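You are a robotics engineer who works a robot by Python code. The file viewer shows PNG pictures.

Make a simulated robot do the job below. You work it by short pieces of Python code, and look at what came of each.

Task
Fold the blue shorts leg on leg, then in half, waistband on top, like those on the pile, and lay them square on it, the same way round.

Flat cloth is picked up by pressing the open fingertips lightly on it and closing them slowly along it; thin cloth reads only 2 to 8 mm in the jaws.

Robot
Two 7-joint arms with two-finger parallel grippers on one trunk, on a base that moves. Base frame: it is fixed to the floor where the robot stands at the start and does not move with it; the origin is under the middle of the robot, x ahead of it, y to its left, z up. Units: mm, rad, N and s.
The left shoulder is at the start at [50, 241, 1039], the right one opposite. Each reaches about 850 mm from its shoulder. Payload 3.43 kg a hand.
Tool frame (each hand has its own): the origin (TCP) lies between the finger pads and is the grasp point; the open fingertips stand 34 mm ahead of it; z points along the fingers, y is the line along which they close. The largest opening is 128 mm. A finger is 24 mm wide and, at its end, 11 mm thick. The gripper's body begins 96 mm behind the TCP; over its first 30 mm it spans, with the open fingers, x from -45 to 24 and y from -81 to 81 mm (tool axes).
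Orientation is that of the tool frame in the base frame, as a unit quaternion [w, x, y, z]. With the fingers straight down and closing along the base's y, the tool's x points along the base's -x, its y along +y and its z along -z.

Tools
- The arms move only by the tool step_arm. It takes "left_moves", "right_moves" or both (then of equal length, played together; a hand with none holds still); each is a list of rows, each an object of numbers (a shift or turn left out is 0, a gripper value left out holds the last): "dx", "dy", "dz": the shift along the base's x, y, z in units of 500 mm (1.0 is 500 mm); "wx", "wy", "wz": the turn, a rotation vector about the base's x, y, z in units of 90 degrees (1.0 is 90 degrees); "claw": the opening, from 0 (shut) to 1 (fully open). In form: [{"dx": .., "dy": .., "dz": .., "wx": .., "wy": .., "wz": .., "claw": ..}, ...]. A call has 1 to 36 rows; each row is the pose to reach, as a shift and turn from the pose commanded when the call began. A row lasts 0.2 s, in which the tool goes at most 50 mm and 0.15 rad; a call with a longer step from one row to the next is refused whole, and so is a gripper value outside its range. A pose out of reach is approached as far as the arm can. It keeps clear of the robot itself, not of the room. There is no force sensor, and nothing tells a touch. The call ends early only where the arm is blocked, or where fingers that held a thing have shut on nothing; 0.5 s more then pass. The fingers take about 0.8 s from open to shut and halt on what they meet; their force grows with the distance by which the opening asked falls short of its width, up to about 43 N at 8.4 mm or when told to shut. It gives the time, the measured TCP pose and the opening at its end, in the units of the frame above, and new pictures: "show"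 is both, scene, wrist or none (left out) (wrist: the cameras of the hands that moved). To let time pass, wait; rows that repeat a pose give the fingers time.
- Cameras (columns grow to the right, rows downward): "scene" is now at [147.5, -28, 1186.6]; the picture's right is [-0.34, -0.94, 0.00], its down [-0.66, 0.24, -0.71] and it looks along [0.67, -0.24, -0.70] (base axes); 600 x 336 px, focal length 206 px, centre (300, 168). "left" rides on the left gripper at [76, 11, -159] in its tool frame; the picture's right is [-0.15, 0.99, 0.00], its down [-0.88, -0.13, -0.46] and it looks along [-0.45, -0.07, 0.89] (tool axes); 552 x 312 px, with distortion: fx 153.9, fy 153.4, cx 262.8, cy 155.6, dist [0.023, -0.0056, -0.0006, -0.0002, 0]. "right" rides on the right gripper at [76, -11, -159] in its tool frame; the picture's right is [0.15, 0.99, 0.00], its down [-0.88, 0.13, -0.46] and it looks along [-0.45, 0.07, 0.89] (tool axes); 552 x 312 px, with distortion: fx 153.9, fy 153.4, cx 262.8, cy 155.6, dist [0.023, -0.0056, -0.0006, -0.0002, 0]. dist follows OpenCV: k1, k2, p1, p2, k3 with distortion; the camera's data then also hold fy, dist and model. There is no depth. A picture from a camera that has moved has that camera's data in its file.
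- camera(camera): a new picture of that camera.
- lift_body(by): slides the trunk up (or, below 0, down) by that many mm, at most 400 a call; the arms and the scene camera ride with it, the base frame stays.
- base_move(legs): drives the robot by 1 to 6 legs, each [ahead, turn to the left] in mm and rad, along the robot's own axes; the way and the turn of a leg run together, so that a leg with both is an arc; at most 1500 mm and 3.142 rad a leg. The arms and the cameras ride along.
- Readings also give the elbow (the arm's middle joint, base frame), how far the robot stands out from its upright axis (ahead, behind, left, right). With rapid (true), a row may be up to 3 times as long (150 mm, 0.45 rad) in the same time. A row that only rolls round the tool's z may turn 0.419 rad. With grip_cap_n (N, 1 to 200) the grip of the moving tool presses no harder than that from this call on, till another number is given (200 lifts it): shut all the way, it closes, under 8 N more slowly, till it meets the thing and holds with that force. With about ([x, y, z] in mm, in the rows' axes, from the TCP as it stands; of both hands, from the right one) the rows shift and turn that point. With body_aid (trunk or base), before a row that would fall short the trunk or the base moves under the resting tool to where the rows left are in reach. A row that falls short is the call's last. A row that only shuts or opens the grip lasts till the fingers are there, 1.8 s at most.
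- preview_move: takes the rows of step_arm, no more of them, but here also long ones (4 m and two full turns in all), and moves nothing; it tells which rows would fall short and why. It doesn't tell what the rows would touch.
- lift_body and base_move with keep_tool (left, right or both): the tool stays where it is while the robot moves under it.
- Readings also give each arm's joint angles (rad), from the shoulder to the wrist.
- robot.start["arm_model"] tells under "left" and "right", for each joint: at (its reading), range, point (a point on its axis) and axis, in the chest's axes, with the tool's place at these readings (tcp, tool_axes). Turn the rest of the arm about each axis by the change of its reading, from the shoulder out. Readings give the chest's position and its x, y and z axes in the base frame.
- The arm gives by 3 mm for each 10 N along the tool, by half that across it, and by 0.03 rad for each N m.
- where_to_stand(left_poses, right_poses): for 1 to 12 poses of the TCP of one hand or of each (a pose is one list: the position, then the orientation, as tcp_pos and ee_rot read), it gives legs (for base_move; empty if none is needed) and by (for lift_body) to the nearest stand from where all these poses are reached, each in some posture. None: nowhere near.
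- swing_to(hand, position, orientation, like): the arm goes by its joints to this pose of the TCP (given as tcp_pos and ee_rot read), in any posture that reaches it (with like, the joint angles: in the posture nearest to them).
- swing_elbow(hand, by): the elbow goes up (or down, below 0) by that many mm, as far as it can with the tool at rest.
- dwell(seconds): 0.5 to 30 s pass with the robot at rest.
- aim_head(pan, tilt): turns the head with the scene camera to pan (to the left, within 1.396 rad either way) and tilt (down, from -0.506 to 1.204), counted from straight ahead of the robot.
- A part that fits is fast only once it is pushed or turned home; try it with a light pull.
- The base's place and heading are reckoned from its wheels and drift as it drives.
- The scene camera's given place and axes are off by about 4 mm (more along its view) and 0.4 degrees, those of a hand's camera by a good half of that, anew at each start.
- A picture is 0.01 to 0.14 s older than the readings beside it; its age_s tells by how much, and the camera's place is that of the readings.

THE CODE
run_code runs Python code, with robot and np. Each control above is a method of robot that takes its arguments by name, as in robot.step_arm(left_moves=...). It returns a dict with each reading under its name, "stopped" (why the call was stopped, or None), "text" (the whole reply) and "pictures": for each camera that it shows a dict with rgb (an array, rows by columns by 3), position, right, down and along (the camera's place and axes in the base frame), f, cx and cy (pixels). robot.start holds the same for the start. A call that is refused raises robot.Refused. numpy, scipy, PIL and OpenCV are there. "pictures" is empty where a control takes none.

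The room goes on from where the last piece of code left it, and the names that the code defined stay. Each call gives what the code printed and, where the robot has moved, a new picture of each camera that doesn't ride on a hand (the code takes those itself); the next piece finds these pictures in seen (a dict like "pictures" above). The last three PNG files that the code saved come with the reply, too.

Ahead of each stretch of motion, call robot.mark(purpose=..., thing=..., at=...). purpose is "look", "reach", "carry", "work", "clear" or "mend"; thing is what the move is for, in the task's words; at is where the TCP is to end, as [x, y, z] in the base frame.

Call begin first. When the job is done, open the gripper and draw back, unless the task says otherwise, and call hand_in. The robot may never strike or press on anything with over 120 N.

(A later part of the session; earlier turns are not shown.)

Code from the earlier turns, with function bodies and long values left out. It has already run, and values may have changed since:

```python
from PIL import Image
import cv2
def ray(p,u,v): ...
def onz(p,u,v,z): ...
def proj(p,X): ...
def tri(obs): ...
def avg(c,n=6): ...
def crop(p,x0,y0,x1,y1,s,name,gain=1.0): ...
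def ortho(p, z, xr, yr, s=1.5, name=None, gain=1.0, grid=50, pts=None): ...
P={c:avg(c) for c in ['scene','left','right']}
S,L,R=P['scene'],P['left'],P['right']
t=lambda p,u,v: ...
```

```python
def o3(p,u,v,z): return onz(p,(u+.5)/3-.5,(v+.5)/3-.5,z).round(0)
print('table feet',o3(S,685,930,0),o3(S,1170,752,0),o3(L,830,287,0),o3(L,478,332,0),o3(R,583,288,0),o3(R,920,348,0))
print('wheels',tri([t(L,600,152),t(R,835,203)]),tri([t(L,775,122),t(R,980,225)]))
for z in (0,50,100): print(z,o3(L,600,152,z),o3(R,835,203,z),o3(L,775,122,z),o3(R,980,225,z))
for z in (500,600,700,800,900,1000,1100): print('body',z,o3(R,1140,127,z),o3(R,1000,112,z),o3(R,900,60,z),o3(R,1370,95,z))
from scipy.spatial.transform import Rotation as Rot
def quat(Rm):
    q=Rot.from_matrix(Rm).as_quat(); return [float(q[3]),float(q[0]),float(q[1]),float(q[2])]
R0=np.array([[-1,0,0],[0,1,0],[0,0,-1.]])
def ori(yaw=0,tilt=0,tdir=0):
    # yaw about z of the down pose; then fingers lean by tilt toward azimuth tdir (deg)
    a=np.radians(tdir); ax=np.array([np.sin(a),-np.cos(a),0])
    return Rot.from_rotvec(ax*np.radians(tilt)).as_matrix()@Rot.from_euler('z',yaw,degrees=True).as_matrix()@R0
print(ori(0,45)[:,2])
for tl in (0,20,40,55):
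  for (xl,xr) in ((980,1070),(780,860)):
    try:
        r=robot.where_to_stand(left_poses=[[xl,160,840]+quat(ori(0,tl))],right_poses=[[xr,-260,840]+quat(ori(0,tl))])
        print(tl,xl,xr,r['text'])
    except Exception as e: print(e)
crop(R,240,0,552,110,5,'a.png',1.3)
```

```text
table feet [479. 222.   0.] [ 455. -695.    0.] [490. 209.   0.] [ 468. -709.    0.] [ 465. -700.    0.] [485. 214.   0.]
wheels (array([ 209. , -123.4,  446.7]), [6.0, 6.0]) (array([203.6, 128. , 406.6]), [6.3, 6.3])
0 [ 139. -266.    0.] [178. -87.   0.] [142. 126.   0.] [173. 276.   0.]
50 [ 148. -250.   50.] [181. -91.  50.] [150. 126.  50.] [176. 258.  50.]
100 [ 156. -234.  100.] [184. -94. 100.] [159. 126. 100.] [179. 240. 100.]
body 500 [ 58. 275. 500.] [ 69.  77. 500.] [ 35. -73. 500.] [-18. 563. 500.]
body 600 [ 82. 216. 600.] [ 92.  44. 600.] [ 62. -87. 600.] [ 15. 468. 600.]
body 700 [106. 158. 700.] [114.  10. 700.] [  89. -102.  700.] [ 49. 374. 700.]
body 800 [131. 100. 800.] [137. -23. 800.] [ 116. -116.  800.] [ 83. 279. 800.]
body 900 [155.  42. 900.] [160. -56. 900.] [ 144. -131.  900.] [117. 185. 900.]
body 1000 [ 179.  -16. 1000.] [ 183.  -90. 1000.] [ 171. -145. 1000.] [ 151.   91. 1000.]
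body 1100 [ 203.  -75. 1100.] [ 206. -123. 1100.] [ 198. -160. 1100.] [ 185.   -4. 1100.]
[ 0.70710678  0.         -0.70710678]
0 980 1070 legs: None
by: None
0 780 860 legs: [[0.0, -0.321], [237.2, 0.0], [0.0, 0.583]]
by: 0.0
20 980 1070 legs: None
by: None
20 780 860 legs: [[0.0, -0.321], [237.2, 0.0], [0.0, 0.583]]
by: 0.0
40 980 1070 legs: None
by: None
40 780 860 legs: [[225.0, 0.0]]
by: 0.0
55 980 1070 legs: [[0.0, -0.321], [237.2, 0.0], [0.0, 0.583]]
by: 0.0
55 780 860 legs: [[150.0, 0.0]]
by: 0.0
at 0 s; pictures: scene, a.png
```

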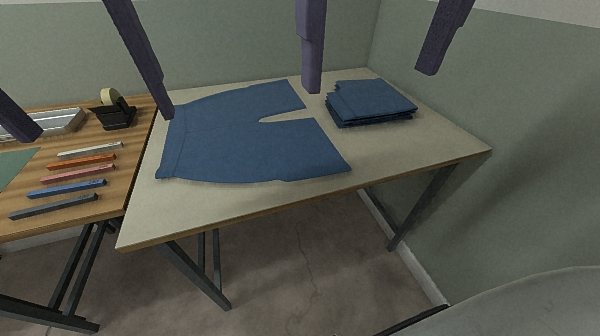

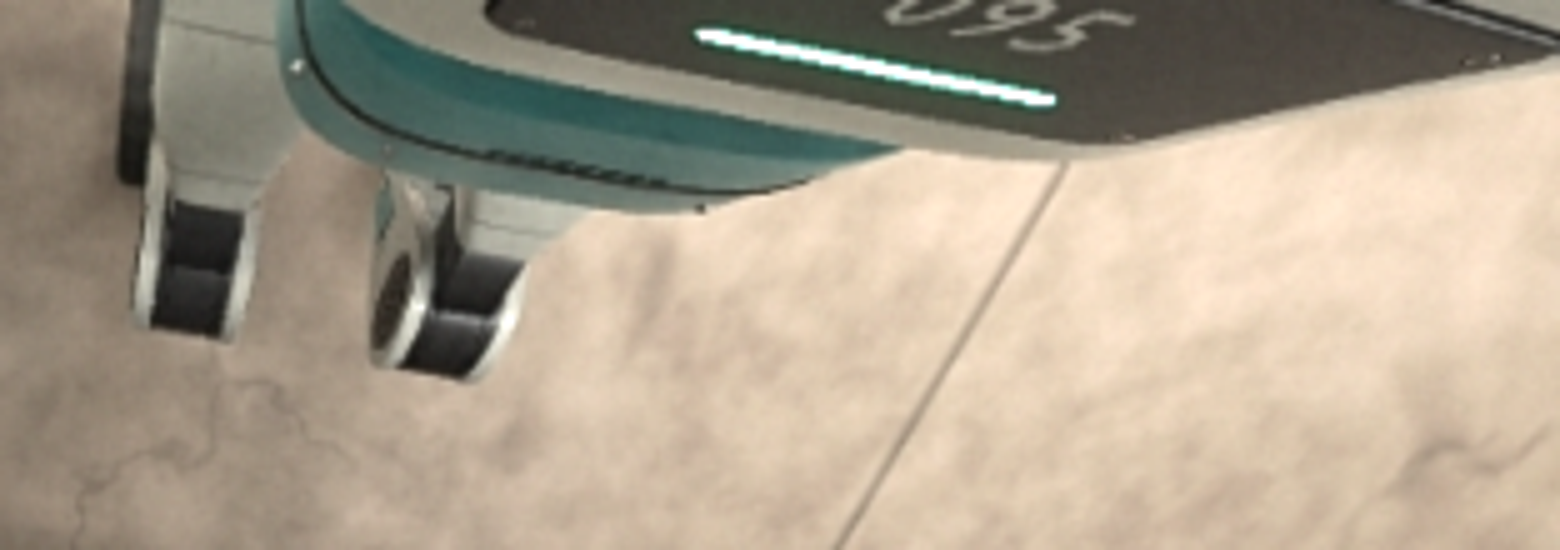

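```python
print('baseboard floor',o3(R,555,10,0),o3(R,567,260,0),o3(S,1295,912,0),o3(S,1075,575,0),o3(L,455,325,0),o3(L,320,5,0))
print('baseboard top',[ (z,o3(R,528,10,z),o3(R,545,260,z),o3(S,1340,908,z),o3(L,275,3,z)) for z in (60,100)])
AM=robot.start['arm_model']
from scipy.optimize import least_squares
def fk(h,q):
    m=AM[h]; Rm=np.eye(3); tt=np.zeros(3); pts=[]
    for i in range(7):
        a=np.array(m['axis'][i]); a=a/np.linalg.norm(a); p=np.array(m['point'][i])
        pts.append(Rm@p+tt)
        Ri=Rot.from_rotvec(a*(q[i]-m['at'][i])).as_matrix()
        tt=tt+Rm@(p-Ri@p); Rm=Rm@Ri
    return Rm@np.array(m['tcp'])+tt, Rm@np.array(m['tool_axes']).T, np.array(pts)
def ik(h,pos,Rt,base=(0,0,0),cz=1039.3,q0=None,w=3.0):
    Rb=Rot.from_euler('z',base[2]).as_matrix(); o=np.array([base[0],base[1],cz])
    pl=Rb.T@(np.array(pos,float)-o); Rl=Rb.T@Rt
    m=AM[h]; lo,hi=np.array(m['range']).T
    q0=np.array(m['at']) if q0 is None else np.array(q0)
    def f(q):
        p,Rm,_=fk(h,q); return np.r_[p-pl,200*Rot.from_matrix(Rm@Rl.T).as_rotvec(),w*(q-q0)]
    s=least_squares(f,np.clip(q0,lo+.06,hi-.06),bounds=(lo+.05,hi-.05))
    p,Rm,pts=fk(h,s.x)
    return s.x,float(np.linalg.norm(s.fun[:6])),(Rb@pts.T).T+o
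for h in ('left','right'):
    p=np.array(AM[h]['point']); print(np.linalg.norm(p[3]-p[1]),np.linalg.norm(p[5]-p[3]),np.linalg.norm(np.array(AM[h]['tcp'])-p[5]))
def T(h,pos,Rt,base,cz=1039.3,q0=None):
    q,e,pts=ik(h,pos,Rt,base,cz,q0); print(h,pos,'err %.1f'%e,'q',q.round(2),'elbow',pts[3].round(0),'wrist',pts[5].round(0)); return q
for base in [(200,-120,-0.3),(210,-200,-0.45),(200,-200,-0.6)]:
    print(base)
    T('left',[850,-90,835],ori(0,0),base);T('right',[620,-90,835],ori(0,0),base)
    for tl in (20,35,45):
        T('left',[840,-610,890],ori(0,tl,-70),base)
    T('right',[630,-590,890],ori(0,0),base)
```

```text
baseboard floor [ -71. -723.    0.] [ 403. -736.    0.] [ 164. -720.    0.] [ 901. -753.    0.] [ 443. -759.    0.] [-166. -727.    0.]
baseboard top [(60, array([ -48., -750.,   60.]), array([ 404., -763.,   60.]), array([ 143., -755.,   60.]), array([-156., -767.,   60.])), (100, array([ -38., -732.,  100.]), array([ 399., -744.,  100.]), array([ 143., -729.,  100.]), array([-139., -737.,  100.]))]
310.7192301741236 300.6883270098791 236.0
310.5560335913633 300.6382876481304 236.00002118643974
(200, -120, -0.3)
left [850, -90, 835] err 0.1 q [ 1.89  0.34 -2.21  0.93 -1.    1.36 -2.41] elbow [ 618.   95. 1123.] wrist [ 850.  -90. 1071.]
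right [620, -90, 835] err 0.1 q [ 2.07 -0.35 -2.05  1.22 -0.86  1.2  -2.13] elbow [ 456. -323. 1168.] wrist [ 620.  -90. 1071.]
left [840, -610, 890] err 141.4 q [ 1.6  -0.35 -1.58  0.45 -1.55  0.79 -2.03] elbow [ 553. -108. 1047.] wrist [ 708. -366. 1052.]
left [840, -610, 890] err 110.0 q [ 1.56 -0.35 -1.58  0.43 -1.52  0.64 -2.06] elbow [ 554. -108. 1036.] wrist [ 712. -364. 1033.]
left [840, -610, 890] err 91.6 q [ 1.53 -0.35 -1.58  0.42 -1.48  0.53 -2.1 ] elbow [ 553. -108. 1028.] wrist [ 714. -362. 1017.]
right [630, -590, 890] err 0.7 q [ 1.88  0.78 -1.8   1.28 -1.36  1.62 -2.95] elbow [ 332. -626. 1106.] wrist [ 629. -589. 1126.]
(210, -200, -0.45)
left [850, -90, 835] err 0.0 q [ 2.11  0.82 -2.35  1.37 -1.13  1.31 -2.35] elbow [ 632.  105. 1140.] wrist [ 850.  -90. 1071.]
right [620, -90, 835] err 60.2 q [ 1.67 -0.35 -1.57  1.32 -1.49  1.33 -1.92] elbow [ 459. -449. 1066.] wrist [ 582. -175. 1065.]
left [840, -610, 890] err 59.5 q [ 1.69 -0.35 -1.96  0.14 -1.04  1.07 -2.22] elbow [ 562. -240. 1064.] wrist [ 755. -469. 1087.]
left [840, -610, 890] err 25.2 q [ 1.66 -0.33 -2.05  0.14 -0.85  0.93 -2.3 ] elbow [ 568. -235. 1056.] wrist [ 768. -459. 1071.]
left [840, -610, 890] err 4.1 q [ 1.63 -0.29 -2.    0.16 -0.81  0.82 -2.38] elbow [ 576. -228. 1049.] wrist [ 779. -450. 1055.]
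right [630, -590, 890] err 0.1 q [ 2.07  0.41 -2.14  1.3  -1.03  1.39 -2.88] elbow [ 338. -649. 1170.] wrist [ 630. -590. 1126.]
(200, -200, -0.6)
left [850, -90, 835] err 0.1 q [ 2.24  1.08 -2.42  1.48 -1.25  1.37 -2.31] elbow [ 638.  116. 1125.] wrist [ 850.  -90. 1071.]
right [620, -90, 835] err 95.3 q [ 1.64 -0.35 -1.57  1.4  -1.52  1.2  -1.99] elbow [ 410. -484. 1060.] wrist [ 551. -219. 1057.]
left [840, -610, 890] err 39.1 q [ 1.7  -0.2  -2.1   0.13 -0.91  1.15 -2.23] elbow [ 579. -264. 1068.] wrist [ 774. -491. 1096.]
left [840, -610, 890] err 4.1 q [ 1.68 -0.16 -2.05  0.16 -0.85  1.01 -2.3 ] elbow [ 590. -255. 1063.] wrist [ 790. -479. 1081.]
left [840, -610, 890] err 0.1 q [ 1.77  0.09 -2.09  0.7  -0.93  0.64 -2.1 ] elbow [ 636. -193. 1092.] wrist [ 783. -453. 1057.]
right [630, -590, 890] err 0.6 q [ 1.83  0.18 -1.76  0.99 -1.28  1.59 -2.95] elbow [ 331. -627. 1114.] wrist [ 629. -590. 1126.]
at 0 s; pictures: none, as the robot has not moved
```

```python
def endpose(legs,b=(0,0,0)):
    x,y,th=b
    for d,a in legs:
        if abs(a)<1e-6: x+=d*np.cos(th); y+=d*np.sin(th)
        else:
            r=d/a; x+=r*(np.sin(th+a)-np.sin(th)); y-=r*(np.cos(th+a)-np.cos(th))
        th+=a
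    return round(x),round(y),round(th,3)
def W(l,r):
    q=robot.where_to_stand(left_poses=[list(p)+quat(o) for p,o in l],right_poses=[list(p)+quat(o) for p,o in r])
    return (q['legs'],q['by'],endpose(q['legs']) if q['legs'] is not None else None)
for tl in (0,10,20,30,40):
    print(tl,W([([830,-610,885],ori(-5,tl,-50))],[([650,-595,885],ori(-5,0))]))
for tl in (0,20,30,40):
    print('swap',tl,W([([650,-595,885],ori(-5,tl,-70))],[([830,-610,885],ori(-5,0))]))
for tl in (20,30,40):
    print('both',tl,W([([830,-610,885],ori(-5,tl,-50)),([820,-90,835],ori())],[([650,-595,885],ori(-5,0)),([620,-90,835],ori())]))
```

```text
0 (None, None, None)
10 (None, None, None)
20 (None, None, None)
30 ([[0.0, -1.03], [437.3, 0.0], [0.0, 0.768]], 0.0, (225, -375, -0.262))
40 ([[0.0, -1.03], [437.3, 0.0], [0.0, 0.768]], 0.0, (225, -375, -0.262))
swap 0 (None, None, None)
swap 20 (None, None, None)
swap 30 ([[0.0, -1.03], [437.3, 0.0], [0.0, 1.03]], 100.0, (225, -375, 0.0))
swap 40 ([[0.0, -1.03], [437.3, 0.0], [0.0, 1.03]], 100.0, (225, -375, 0.0))
both 20 (None, None, None)
both 30 (None, None, None)
both 40 (None, None, None)
at 0 s; pictures: scene
```

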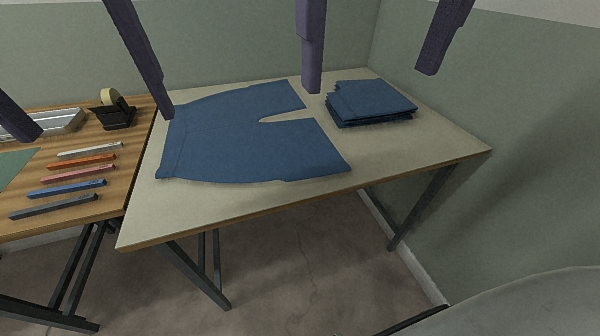

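```python
qL0=np.array(AM['left']['at']); qR0=np.array(AM['right']['at'])
def seed(h,d7): 
    q=np.array(AM[h]['at']).copy(); q[0]=2.2; q[6]+=d7; return q
for b in [(70,-200,0)]:
    print('grasp/drag',b)
    T('left',[620,160,838],ori(90),b,q0=seed('left',1.57));T('right',[485,-255,838],ori(-90),b,q0=seed('right',1.57))
    T('left',[470,160,930],ori(90),b,q0=seed('left',1.57));T('right',[360,-255,1000],ori(-90),b,q0=seed('right',1.57))
for b in [(200,-200,0)]:
    print('release',b)
    T('left',[740,160,850],ori(90,-15),b,q0=seed('left',1.57));T('right',[840,-265,850],ori(-90,0),b,q0=seed('right',1.57));T('right',[890,-265,850],ori(-90,15),b,q0=seed('right',1.57))
for y in (-130,-170,-210):
  for hd in (0,-0.15,-0.3):
    b=(200,y,hd)
    print('pick',b,[round(ik(h,p,ori(0),b,q0=seed(h,0))[1]) for h,p in (('left',[810,-100,838]),('right',[610,-100,838]))])
  for hd in (-0.5,-0.65,-0.8,-0.95):
    b=(200,y,hd)
    print('lay',b,[round(ik('left',[815,-615,885],ori(-5,tl,-55),b,q0=seed('left',0))[1]) for tl in (15,25,35)],[round(ik('right',[645,-595,885],ori(-5,tl,-20),b,q0=seed('right',0.0))[1]) for tl in (0,10,20)])
crop(R,200,120,340,200,10,'a.png',1.5)
crop(L,120,125,310,200,8,'b.png',1.5)
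```

```text
grasp/drag (70, -200, 0)
left [620, 160, 838] err 0.0 q [ 2.    0.77 -2.2   1.27 -1.18  1.37 -1.21] elbow [ 337.  246. 1126.] wrist [ 620.  160. 1074.]
right [485, -255, 838] err 0.1 q [ 2.05  0.33 -2.02  1.8  -1.16  1.22 -0.28] elbow [ 389. -523. 1171.] wrist [ 485. -255. 1074.]
left [470, 160, 930] err 0.1 q [ 2.33  1.19 -2.07  1.89 -1.25  1.7  -0.93] elbow [ 221.  323. 1123.] wrist [ 470.  160. 1166.]
right [360, -255, 1000] err 0.1 q [ 2.47  0.42 -1.79  2.01 -0.75  1.42 -0.14] elbow [ 304. -549. 1265.] wrist [ 360. -255. 1236.]
release (200, -200, 0)
left [740, 160, 850] err 0.1 q [ 1.9   0.59 -2.19  0.92 -1.04  1.67 -1.37] elbow [ 505.  201. 1115.] wrist [ 801.  160. 1078.]
right [840, -265, 850] err 4.2 q [ 1.7  -0.22 -2.19  0.18 -0.91  1.58 -1.21] elbow [ 548. -358. 1067.] wrist [ 834. -267. 1086.]
right [890, -265, 850] err 0.6 q [ 1.76 -0.14 -2.2   0.4  -1.02  1.27 -1.09] elbow [ 552. -383. 1085.] wrist [ 828. -265. 1078.]
pick (200, -130, 0) [0, 0]
pick (200, -130, -0.15) [0, 0]
pick (200, -130, -0.3) [0, 0]
lay (200, -130, -0.5) [97, 73, 50] [9, 0, 0]
lay (200, -130, -0.65) [72, 46, 22] [28, 7, 0]
lay (200, -130, -0.8) [47, 21, 0] [48, 26, 5]
lay (200, -130, -0.95) [22, 0, 0] [68, 45, 23]
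pick (200, -170, 0) [0, 0]
pick (200, -170, -0.15) [0, 0]
pick (200, -170, -0.3) [0, 4]
lay (200, -170, -0.5) [74, 49, 25] [0, 0, 0]
lay (200, -170, -0.65) [49, 24, 0] [13, 0, 0]
lay (200, -170, -0.8) [25, 1, 0] [34, 11, 0]
lay (200, -170, -0.95) [1, 0, 0] [55, 31, 9]
pick (200, -210, 0) [0, 0]
pick (200, -210, -0.15) [0, 0]
pick (200, -210, -0.3) [0, 27]
lay (200, -210, -0.5) [52, 27, 2] [0, 0, 0]
lay (200, -210, -0.65) [28, 2, 0] [1, 0, 0]
lay (200, -210, -0.8) [4, 0, 0] [21, 0, 0]
lay (200, -210, -0.95) [0, 0, 0] [42, 18, 0]
at 0 s; pictures: a.png, b.png
```

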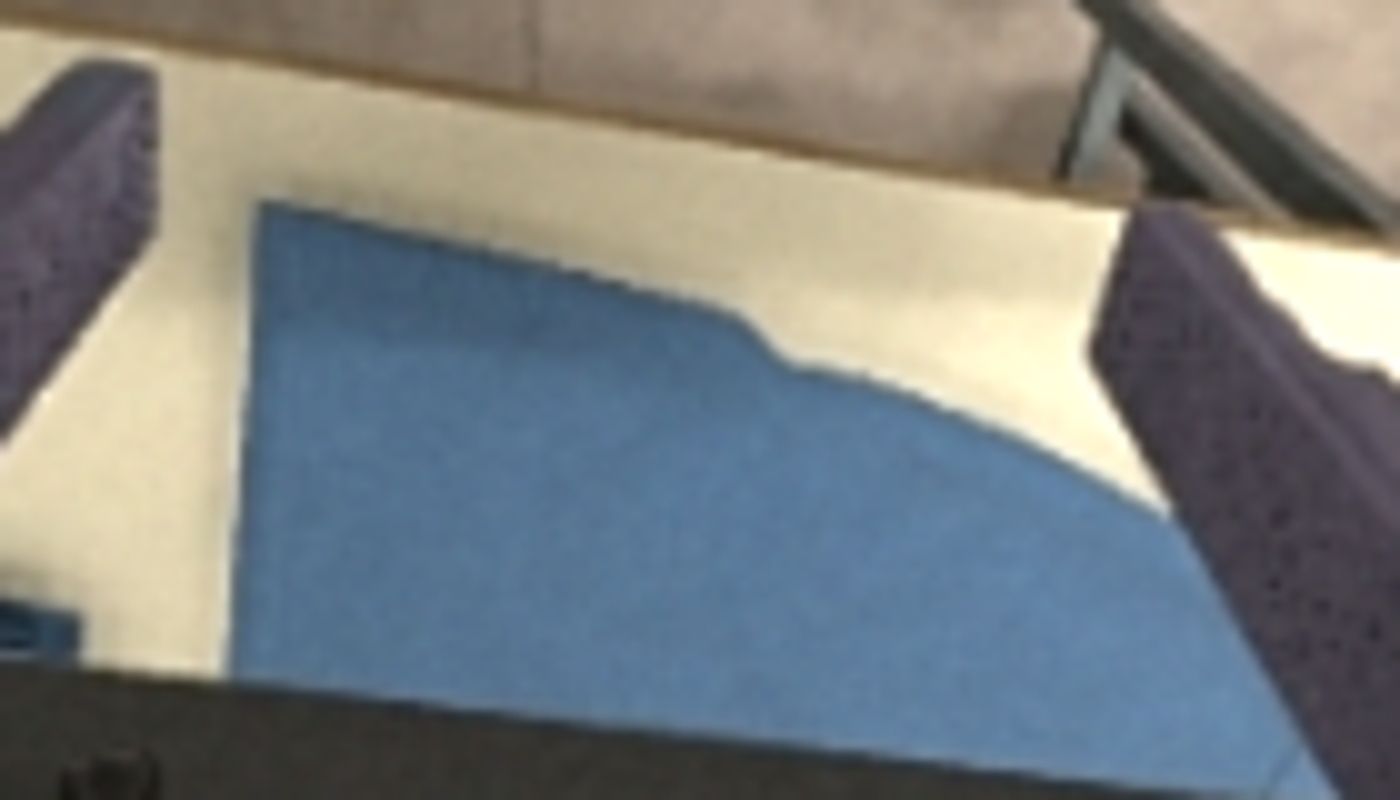

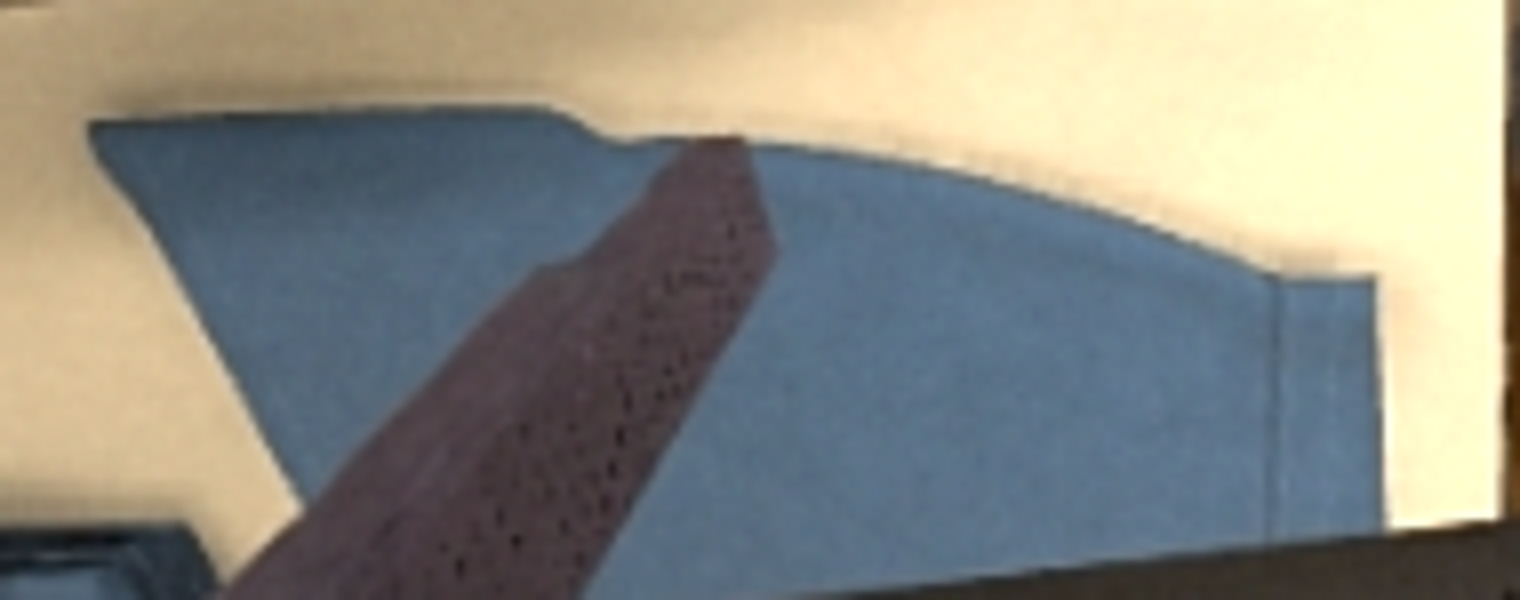

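```python
def show(r,keys=('stopped','time','left_tcp_pos','left_ee_rot','left_width','left_elbow','left_joint angles','right_tcp_pos','right_ee_rot','right_width','right_elbow','right_joint angles','robot x, y, heading','stands out','chest position')):
    for k in keys: print(k,':',r.get(k))
P0=dict(P)
robot.mark(purpose='reach',thing='blue shorts',at=[485,-255,930])
r=robot.swing_elbow(hand='right',by=45); show(r,('stopped','right_elbow','stands out','right_joint angles'))
e=np.array(r['right_elbow'][:2]); print(np.linalg.norm(e))
if np.linalg.norm(e)<400:
    r=robot.base_move(legs=[[0,-1.3],[223,0],[0,1.3]]); print(r['text'])
```

```text
stopped : None
right_elbow : [119.0, -383.0, 1307.0]
stands out : [470.0, 280.0, 420.0, 460.0]
right_joint angles : [2.936, 0.525, -2.264, 1.677, -0.496, 1.728, -2.332]
401.06109260310956
at 1 s; pictures: scene
```

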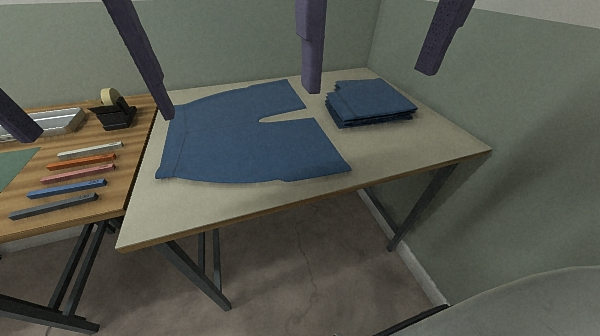

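```python
r=robot.base_move(legs=[[0,-1.3],[223,0],[0,1.3]]); print(r['text'])
P1={c:avg(c) for c in ['scene','left','right']}
S1=P1['scene']
crop(S1,0,0,600,336,3,'a.png',1.2)
ortho(S1,805,(350,1150),(-800,300),1.4,'b.png',1.4)
crop(P1['right'],0,0,552,312,3,'c.png',1.2)
```

```text
time: 9.1
left_tcp_pos: [480.7, -110.0, 1082.7]
left_ee_rot: [0.0, 0.009, 1.0, 0.0]
left_width: 128.0
left_joint angles: [2.477, 0.396, -1.97, 1.445, -0.766, 1.702, -2.213]
left_elbow: [296.0, 122.0, 1265.0]
right_tcp_pos: [379.2, -400.6, 1135.2]
right_ee_rot: [0.0, 0.008, 1.0, 0.0]
right_width: 128.0
right_joint angles: [2.932, 0.527, -2.258, 1.677, -0.499, 1.73, -2.328]
right_elbow: [168.0, -604.0, 1307.0]
trunk travel left (down, up): [-211.0, 190.0]
robot x, y, heading: [53.0, -221.4, -0.017]
stands out: [470.0, 280.0, 420.0, 460.0]
chest position: [53.9, -218.6, 1039.6]
chest axes: [[0.9999, -0.0156, 0.0], [0.0156, 0.9999, 0.0001], [0.0, -0.0001, 1.0]]
head pan, tilt: [-0.347, 0.78]
at 9 s; pictures: scene, a.png, b.png, c.png
```

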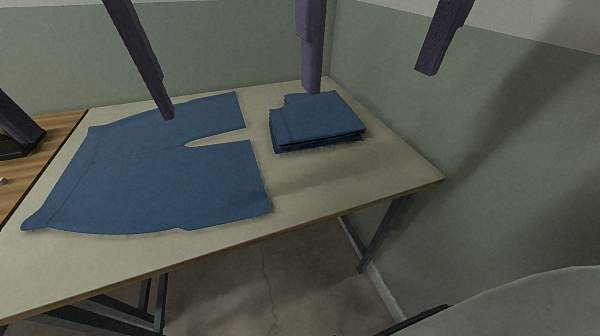

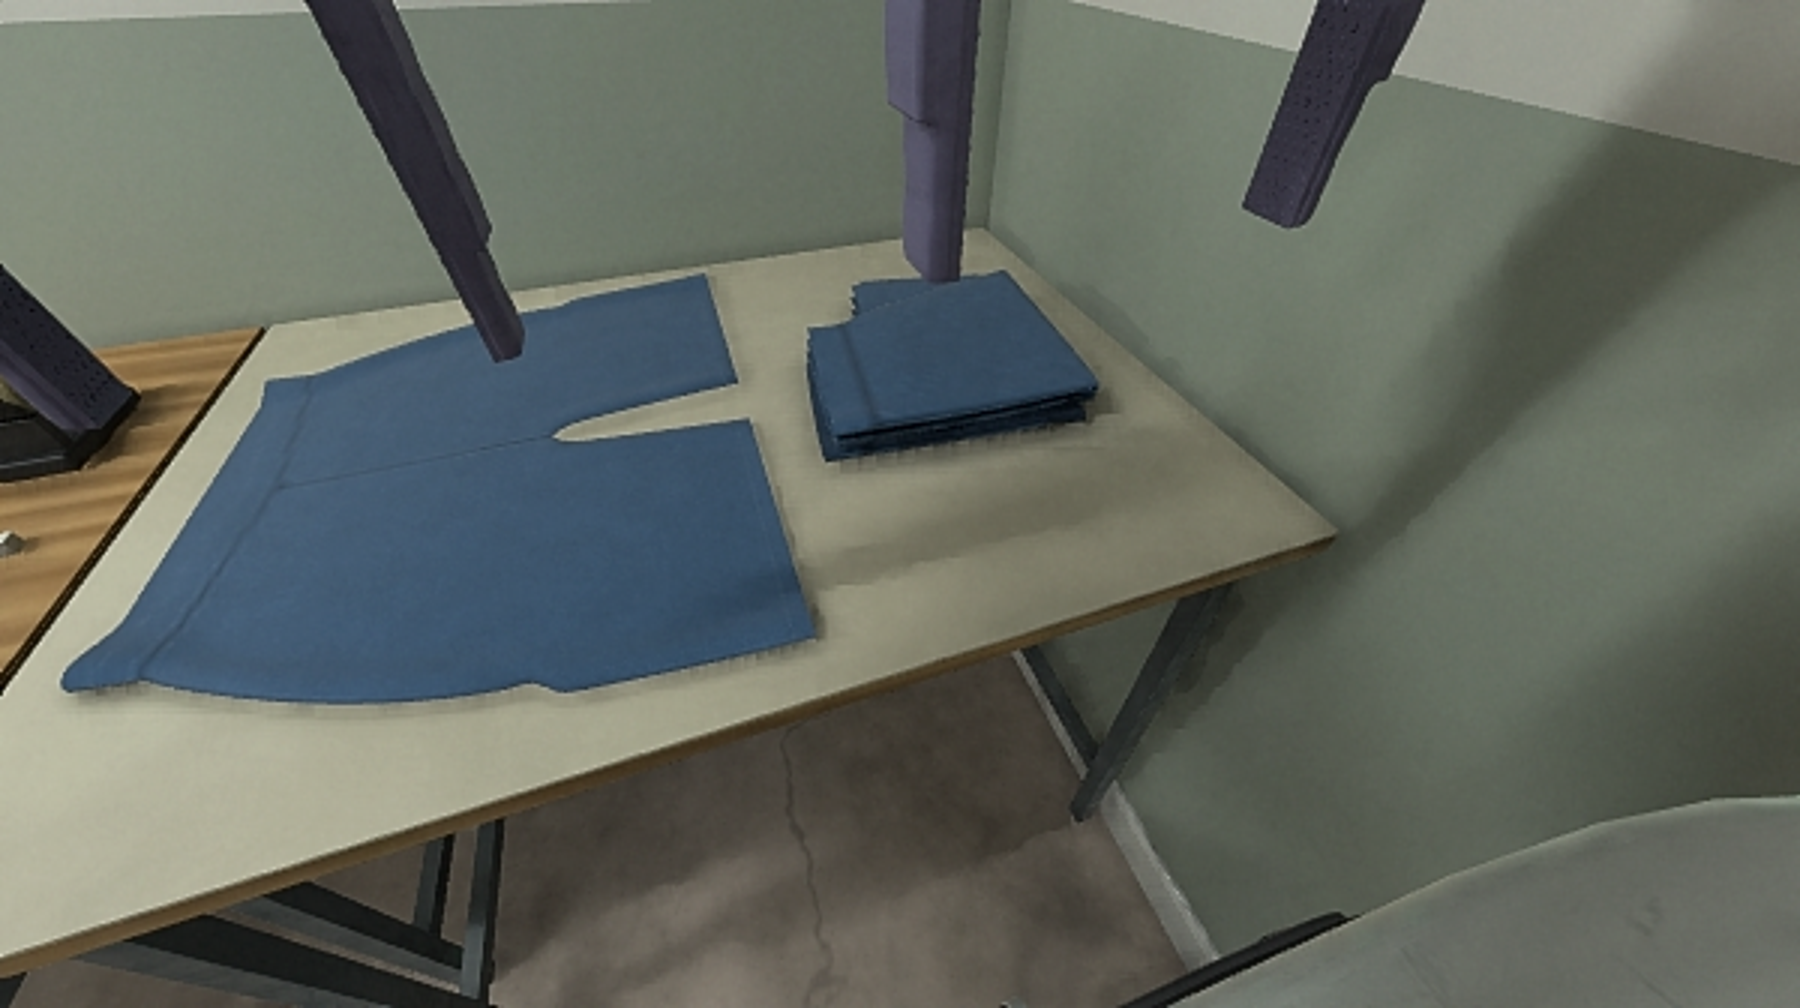

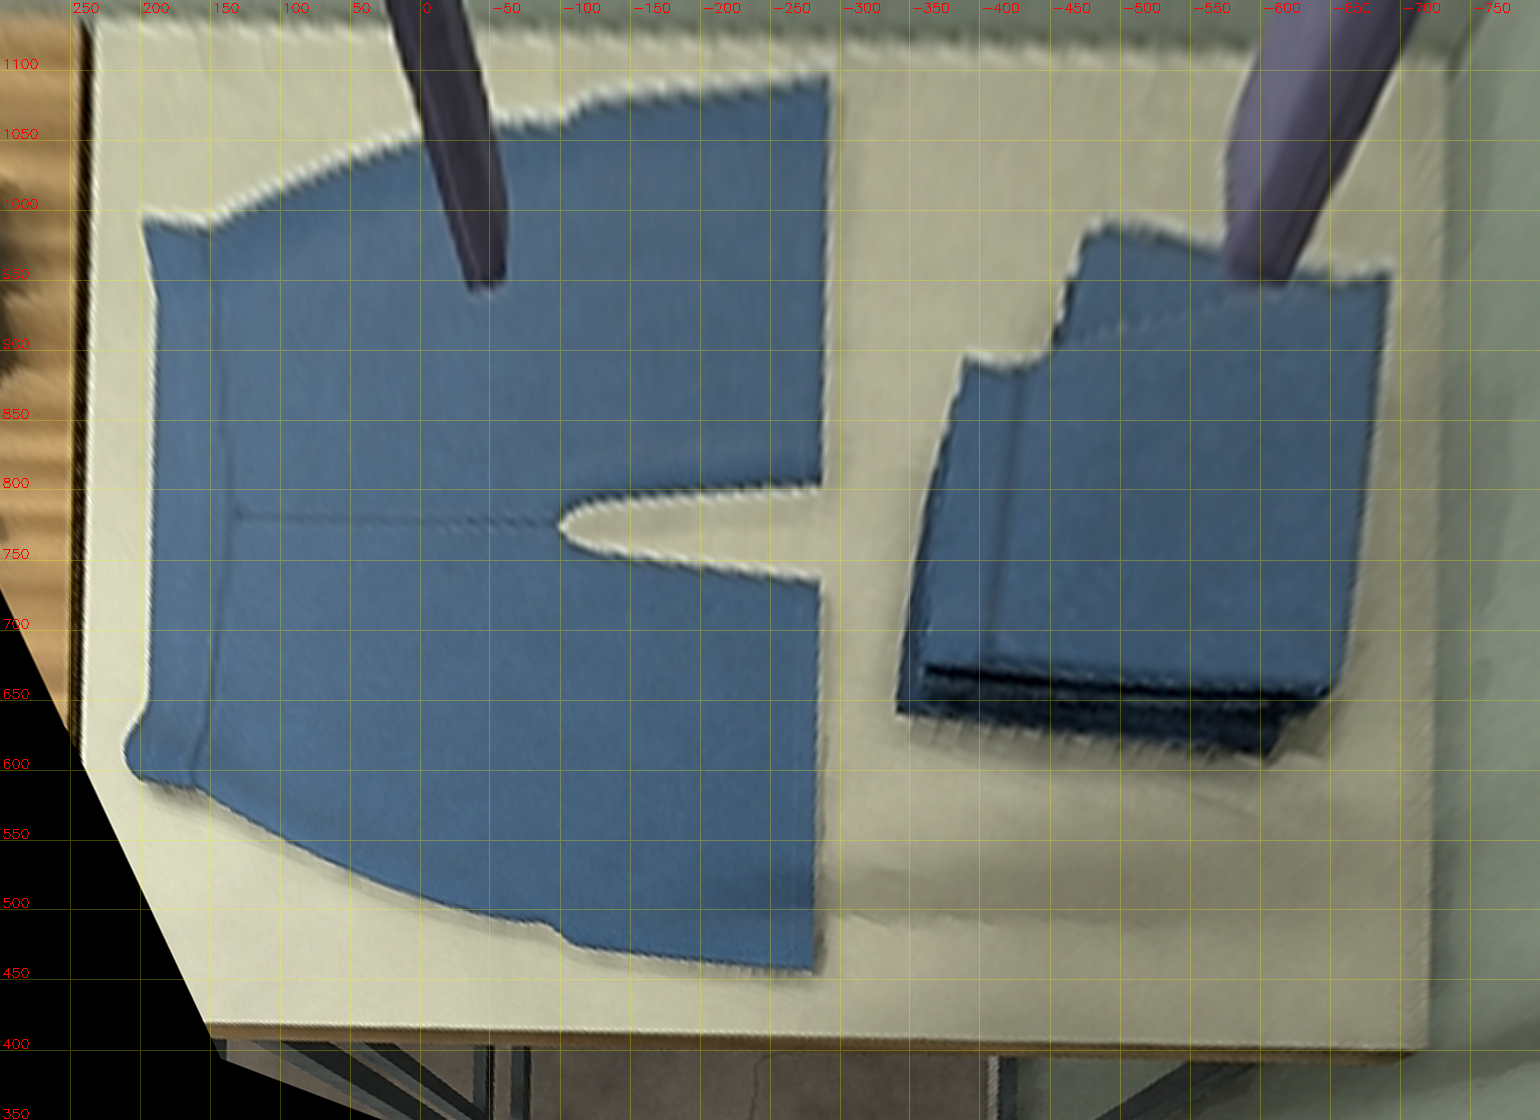

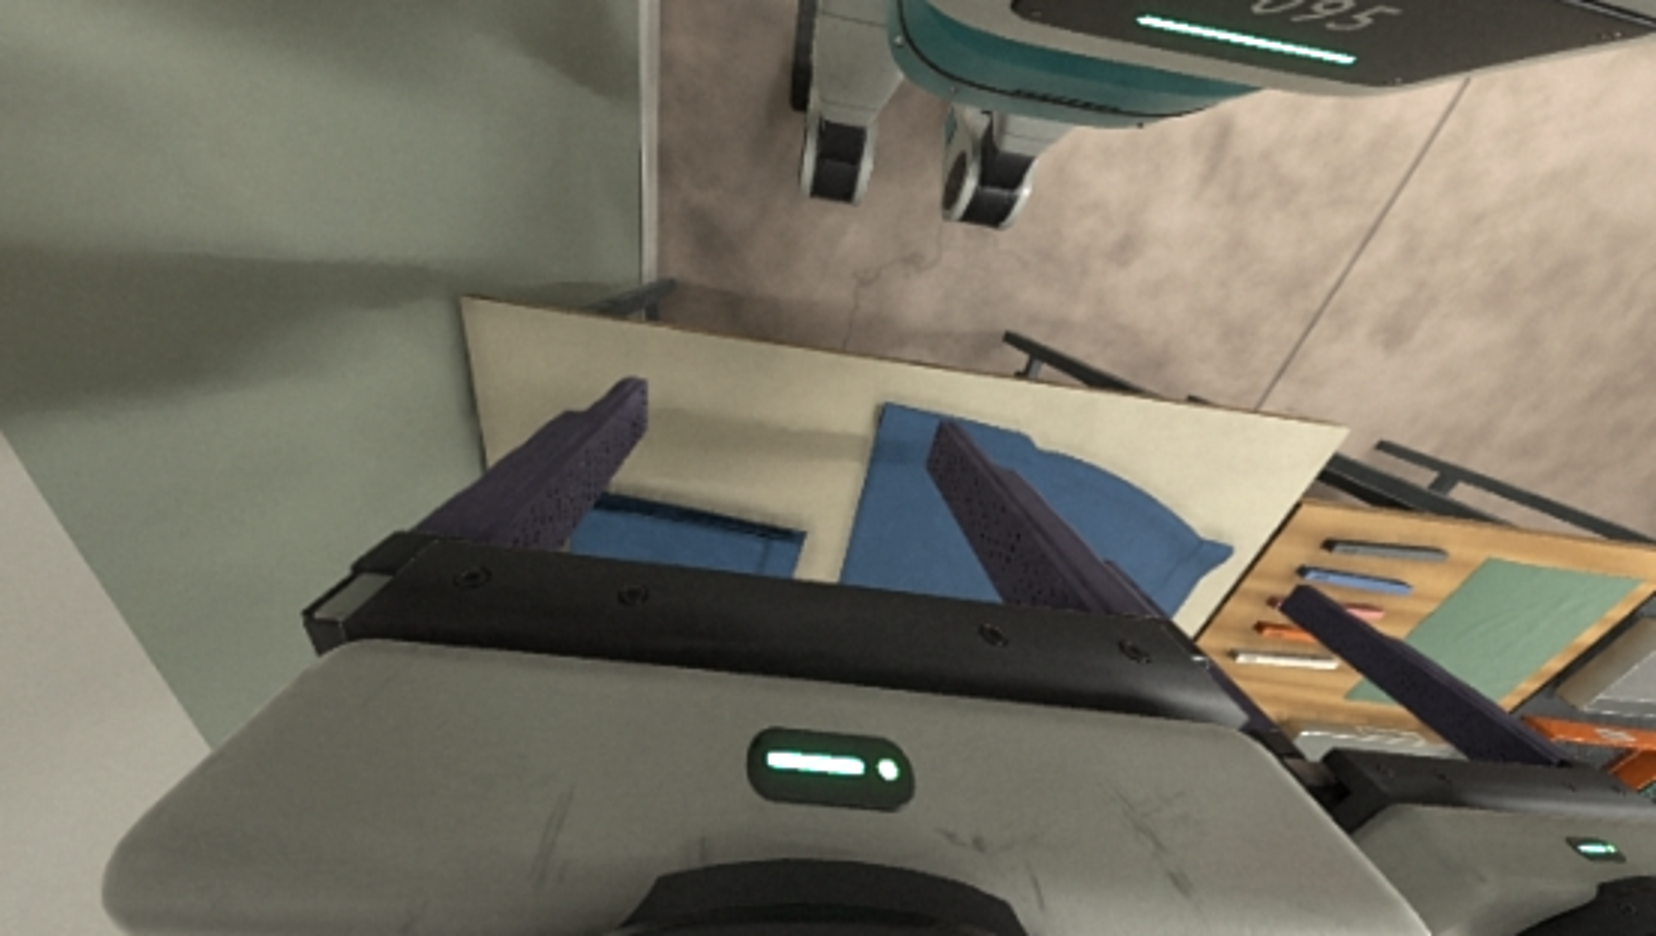

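```python
crop(S1,260,80,380,160,12,'a.png',1.8)
crop(P1['left'],0,60,552,260,3,'b.png',1.3)
crop(P1['left'],90,150,240,240,10,'c.png',1.8)
```

```text
at 9 s; pictures: a.png, b.png, c.png
```

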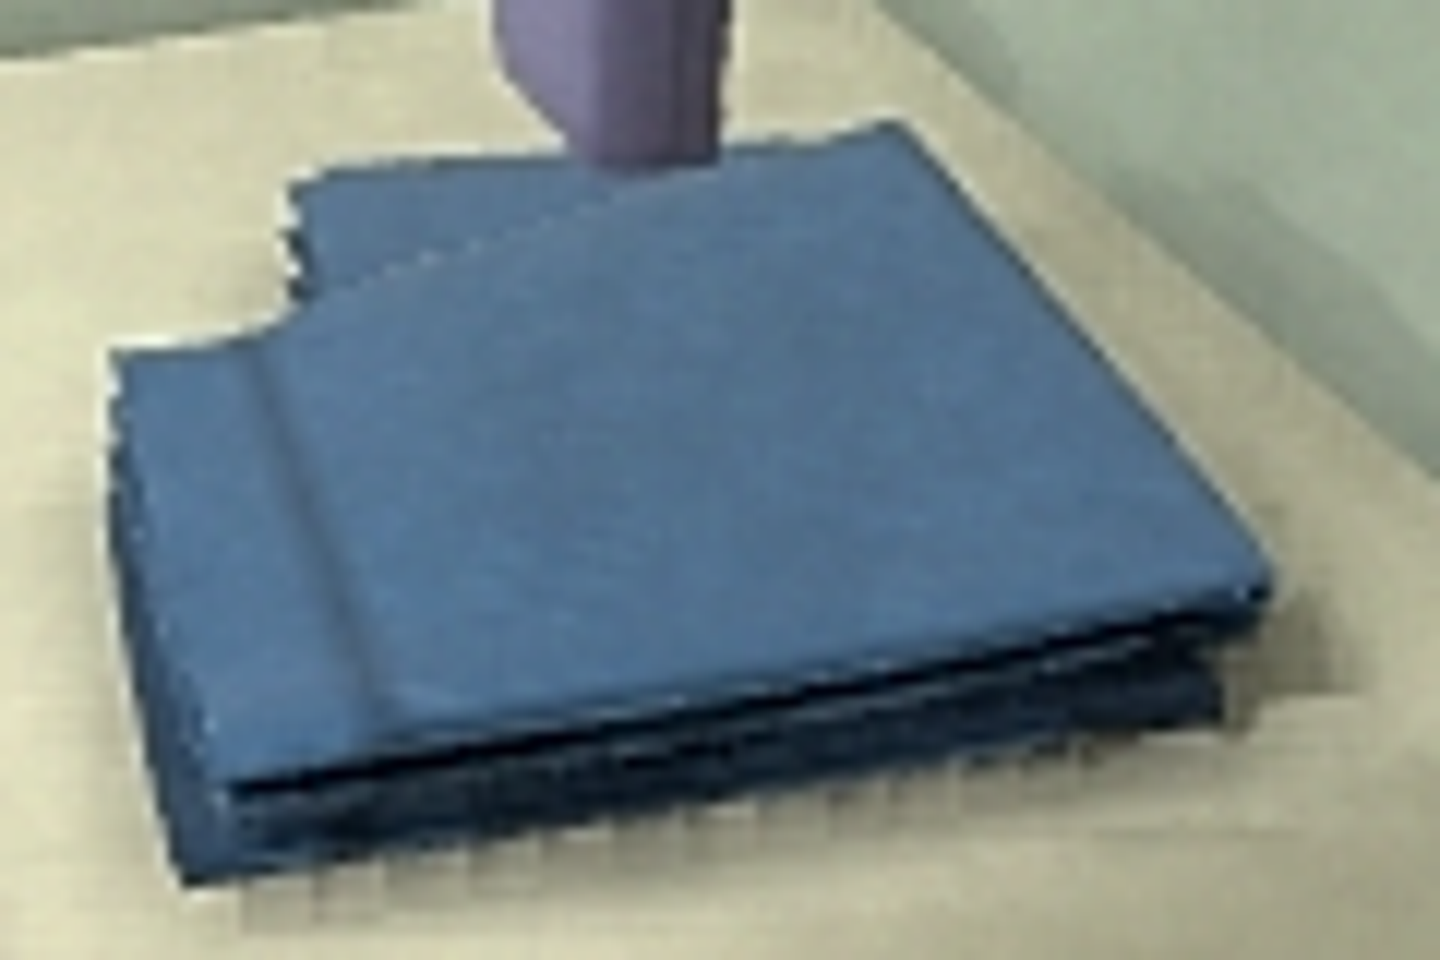

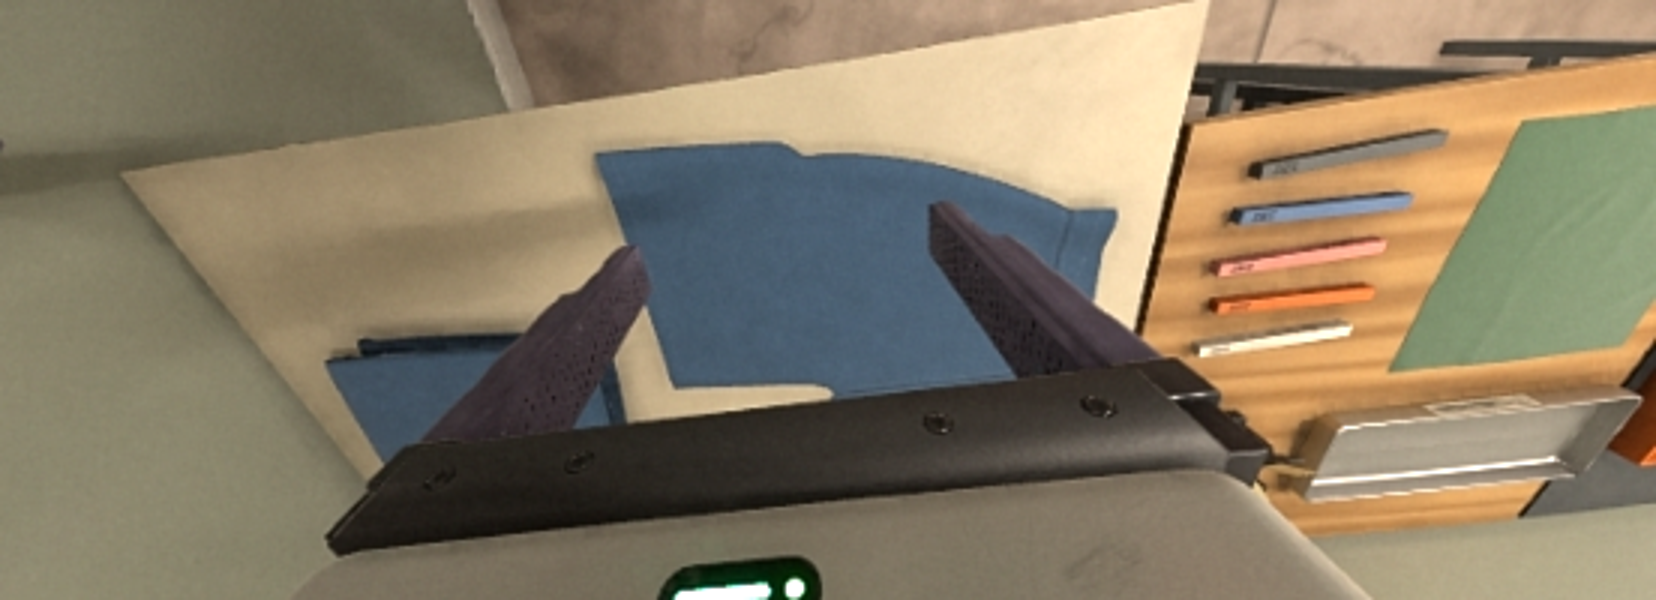

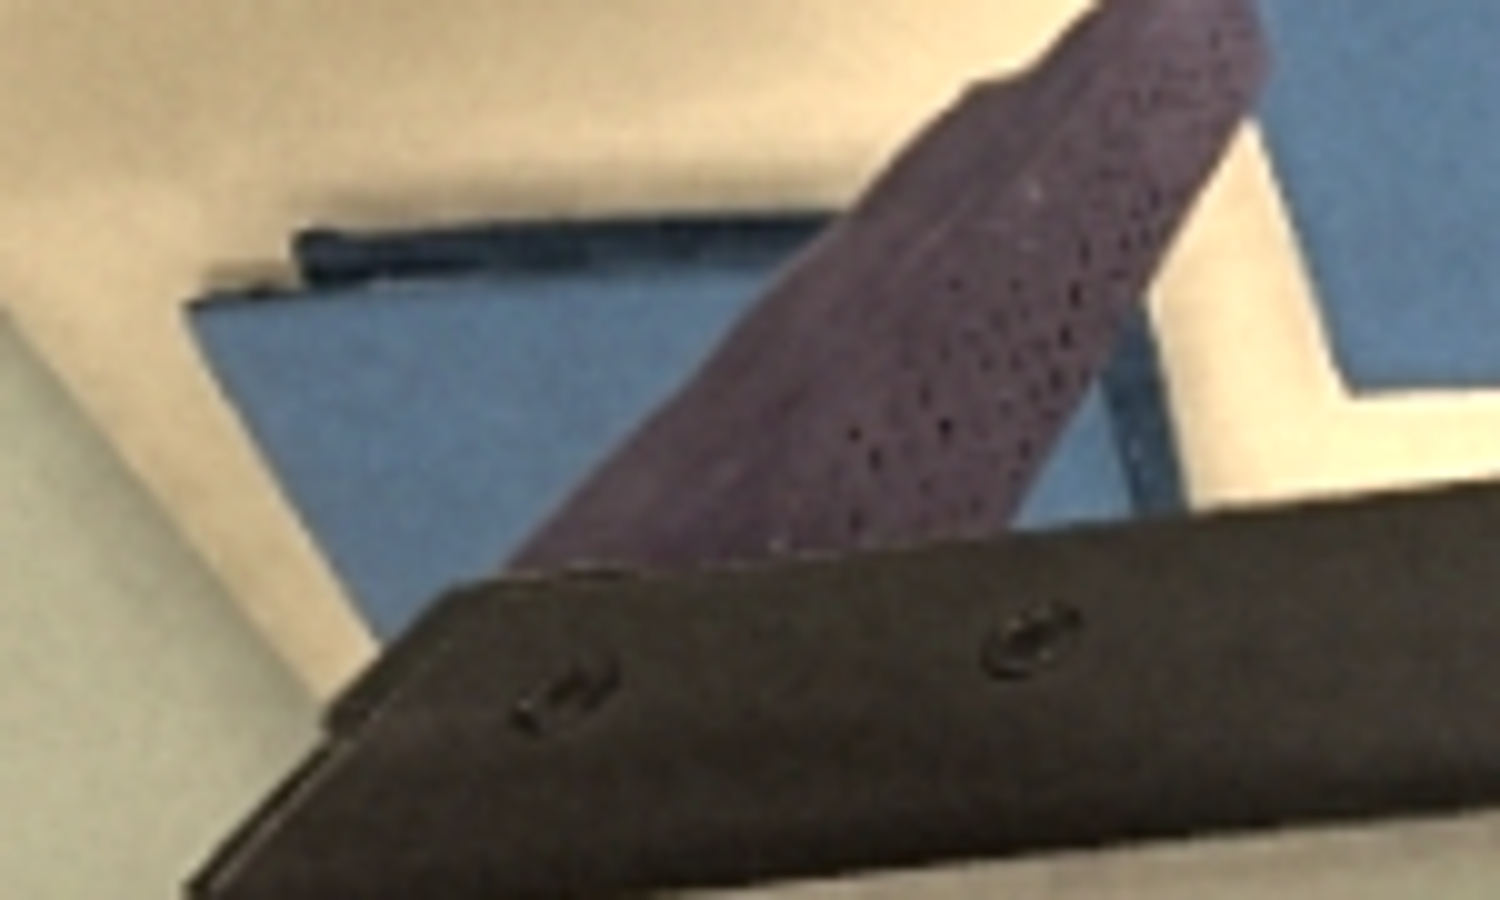

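```python
L1,R1=P1['left'],P1['right']
def c_(p,x0,y0,s,u,v): return (p,x0+(u+.5)/s-.5,y0+(v+.5)/s-.5)
a0=lambda u,v:c_(S,310,65,12,u,v); a1=lambda u,v:c_(S1,260,80,12,u,v); l0=lambda u,v:c_(L,40,180,12,u,v); l1=lambda u,v:c_(L1,90,150,10,u,v)
print('pile waist near',tri([a0(410,670),a1(225,785)]))
print('pile waist far',tri([a0(205,335),a1(108,352)]))
print('pile fold near',tri([a0(1295,515),a1(1272,580),l0(138,243),l1(187,305)]))
print('pile fold far',tri([a0(850,155),a1(895,120),l0(625,838)]))
print('pile hem far',tri([a0(322,192),a1(290,183)]))
print('pile bottom near-left',tri([a0(352,765),a1(185,887),l0(1235,125),t(R1,805,533)]))
print('pile bottom near-right',tri([a0(1225,645),a1(1222,718),l0(295,155),l1(295,235)]))
lb=lambda u,v:c_(L1,0,60,3,u,v)
print('table R',tri([t(S,1475,449),t(R,234,303),t(S1,1336,534),t(R1,461,295),lb(121,173)]))
print('table L',tri([t(S,345,742),t(L,924,311),t(R,1129,454),t(R1,1350,427)]))
print('hem near outer',tri([t(S,1054,510),t(L,393,421),t(R,678,420),t(S1,816,637),t(R1,884,403),lb(595,154)]))
print('hem near outer, now',tri([t(S1,816,637),t(R1,884,403),lb(595,154)]))
print('hem near inner',tri([t(S,942,352),t(S1,750,419),lb(674,388)]))
print('waist near',tri([t(S,466,534),t(L,876,479),t(S1,64,690),t(R1,1232,547),lb(1117,210)]))
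print('crotch',tri([t(S,776,364),t(S1,551,436),lb(834,394)]))
print('hem far outer',tri([t(S,861,237),t(S1,704,274)]),'hem far inner',tri([t(S,919,323),t(S1,738,382)]))
```

```text
pile waist near (array([ 635.4, -351.1,  836. ]), [0.8, 0.8])
pile waist far (array([ 806.1, -370.3,  851.4]), [1.7, 1.7])
pile fold near (array([ 608.8, -610.3,  848.4]), [2.8, 2.4, 2.2, 2.5])
pile fold far (array([ 860.9, -639.3,  852.5]), [4.8, 2.8, 3.7])
pile hem far (array([ 870.5, -442.3,  859.8]), [0.6, 0.6])
pile bottom near-left (array([ 641.7, -343.3,  806.1]), [2.5, 3.2, 3.8, 2.0])
pile bottom near-right (array([ 607.5, -604.9,  811.5]), [4.6, 3.9, 4.6, 3.8])
table R (array([ 406.4, -736.3,  790. ]), [2.8, 3.0, 3.4, 1.5, 5.6])
table L (array([424.5, 236.8, 808.6]), [3.5, 6.4, 1.9, 6.3])
hem near outer (array([ 458.2, -283.8,  807.2]), [2.6, 3.6, 1.0, 4.2, 1.5, 3.7])
hem near outer, now (array([ 457.9, -283.7,  806.6]), [3.8, 1.1, 4.1])
hem near inner (array([ 733.3, -289.1,  806.2]), [2.2, 3.3, 3.3])
waist near (array([584.9, 184.3, 820.5]), [2.2, 5.3, 4.6, 2.2, 3.5])
crotch (array([ 771.3, -101.8,  808.4]), [2.4, 3.8, 4.0])
hem far outer (array([1041. , -288.5,  825.7]), [1.2, 1.2]) hem far inner (array([ 795.5, -286.2,  810.7]), [0.0, 0.0])
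at 9 s; pictures: none, as the robot has not moved
```

```python
from scipy.spatial.transform import Slerp
from scipy.interpolate import PchipInterpolator
def q2R(q): return Rot.from_quat([q[1],q[2],q[3],q[0]]).as_matrix()
cmd={}; claw={'left':128.,'right':128.}
def sync(r,hands=('left','right')):
    for h in hands: cmd[h]=(np.array(r[h+'_tcp_pos'],float),q2R(r[h+'_ee_rot']))
sync(r); last=r
def path(h,wps,n,ease=True):
    # wps: list of (pos,R or None,opening mm or None); evenly timed; smooth
    ps=[cmd[h][0]];Rs=[cmd[h][1]];cs=[claw[h]]
    for p,Rm,c in wps:
        ps.append(ps[-1] if p is None else np.array(p,float));Rs.append(Rs[-1] if Rm is None else Rm);cs.append(cs[-1] if c is None else c)
    k=np.linspace(0,1,len(ps)); s=np.arange(1,n+1)/n
    if ease: s=0.5*s+0.5*(3*s**2-2*s**3)
    s=np.clip(s,0,1)
    pp=PchipInterpolator(k,np.array(ps))(s); RR=Slerp(k,Rot.from_matrix(np.array(Rs)))(s).as_matrix(); cc=np.interp(s,k,cs)
    return list(zip(pp,RR,cc))
def rows(h,pth):
    p0,R0_=cmd[h]; out=[]
    for p,Rm,c in pth:
        d=(p-p0)/500; w=Rot.from_matrix(Rm@R0_.T).as_rotvec()/(np.pi/2)
        out.append(dict(dx=float(d[0]),dy=float(d[1]),dz=float(d[2]),wx=float(w[0]),wy=float(w[1]),wz=float(w[2]),claw=float(np.clip(c/128,0,1))))
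    return out
def prev(l=None,r=None):
    kw={}
    if l: kw['left_moves']=rows('left',l)
    if r: kw['right_moves']=rows('right',r)
    print(robot.preview_move(**kw)['text'])
def go(l=None,r=None,quiet=False,**kw):
    global last
    if l: kw['left_moves']=rows('left',l)
    if r: kw['right_moves']=rows('right',r)
    res=robot.step_arm(**kw); last=res
    for h,pth in (('left',l),('right',r)):
        if pth:
            cmd[h]=(np.array(pth[-1][0]),pth[-1][1]); claw[h]=float(pth[-1][2])
            er=np.array(res[h+'_tcp_pos'])-cmd[h][0]
            ea=Rot.from_matrix(q2R(res[h+'_ee_rot'])@cmd[h][1].T).as_rotvec()
            print(h,res[h+'_tcp_pos'],'err',er.round(1),ea.round(3),'w',res[h+'_width'],'elbow',res[h+'_elbow'],'' if quiet else res[h+'_joint angles'])
    if res['stopped']: print('STOPPED',res['stopped']); print(res['text'])
    return res
pl=path('left',[([612,162,900],ori(90),56)],16); pr=path('right',[([482,-256,900],ori(-90),56)],16)
prev(pl,pr)
```

```text
every row is in reach
at 9 s; pictures: scene
```

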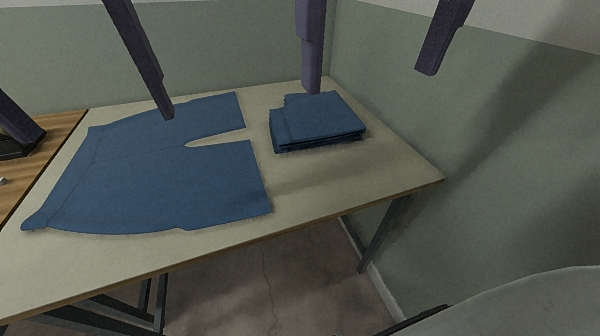

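```python
robot.mark(purpose='reach',thing='blue shorts, near side seam at waist and hem',at=[482,-256,838])
go(pl,pr)
P2={c:avg(c) for c in ['scene','left','right']}
crop(P2['left'],0,0,552,312,3,'a.png',1.2);crop(P2['right'],0,0,552,312,3,'b.png',1.2);crop(P2['scene'],0,0,600,336,3,'c.png',1.2)
```

```text
left [612.2, 162.7, 899.3] err [ 0.2  0.7 -0.7] [0.001 0.004 0.   ] w 55.8 elbow [319.0, 225.0, 1140.0] [2.073, 0.784, -2.155, 1.152, -1.166, 1.531, -1.299]
right [481.8, -256.1, 899.9] err [-0.2 -0.1 -0.1] [ 0.     0.    -0.001] w 56.1 elbow [323.0, -482.0, 1254.0] [2.382, 0.108, -2.274, 1.648, -0.695, 1.115, -0.567]
at 13 s; pictures: scene, a.png, b.png, c.png
```

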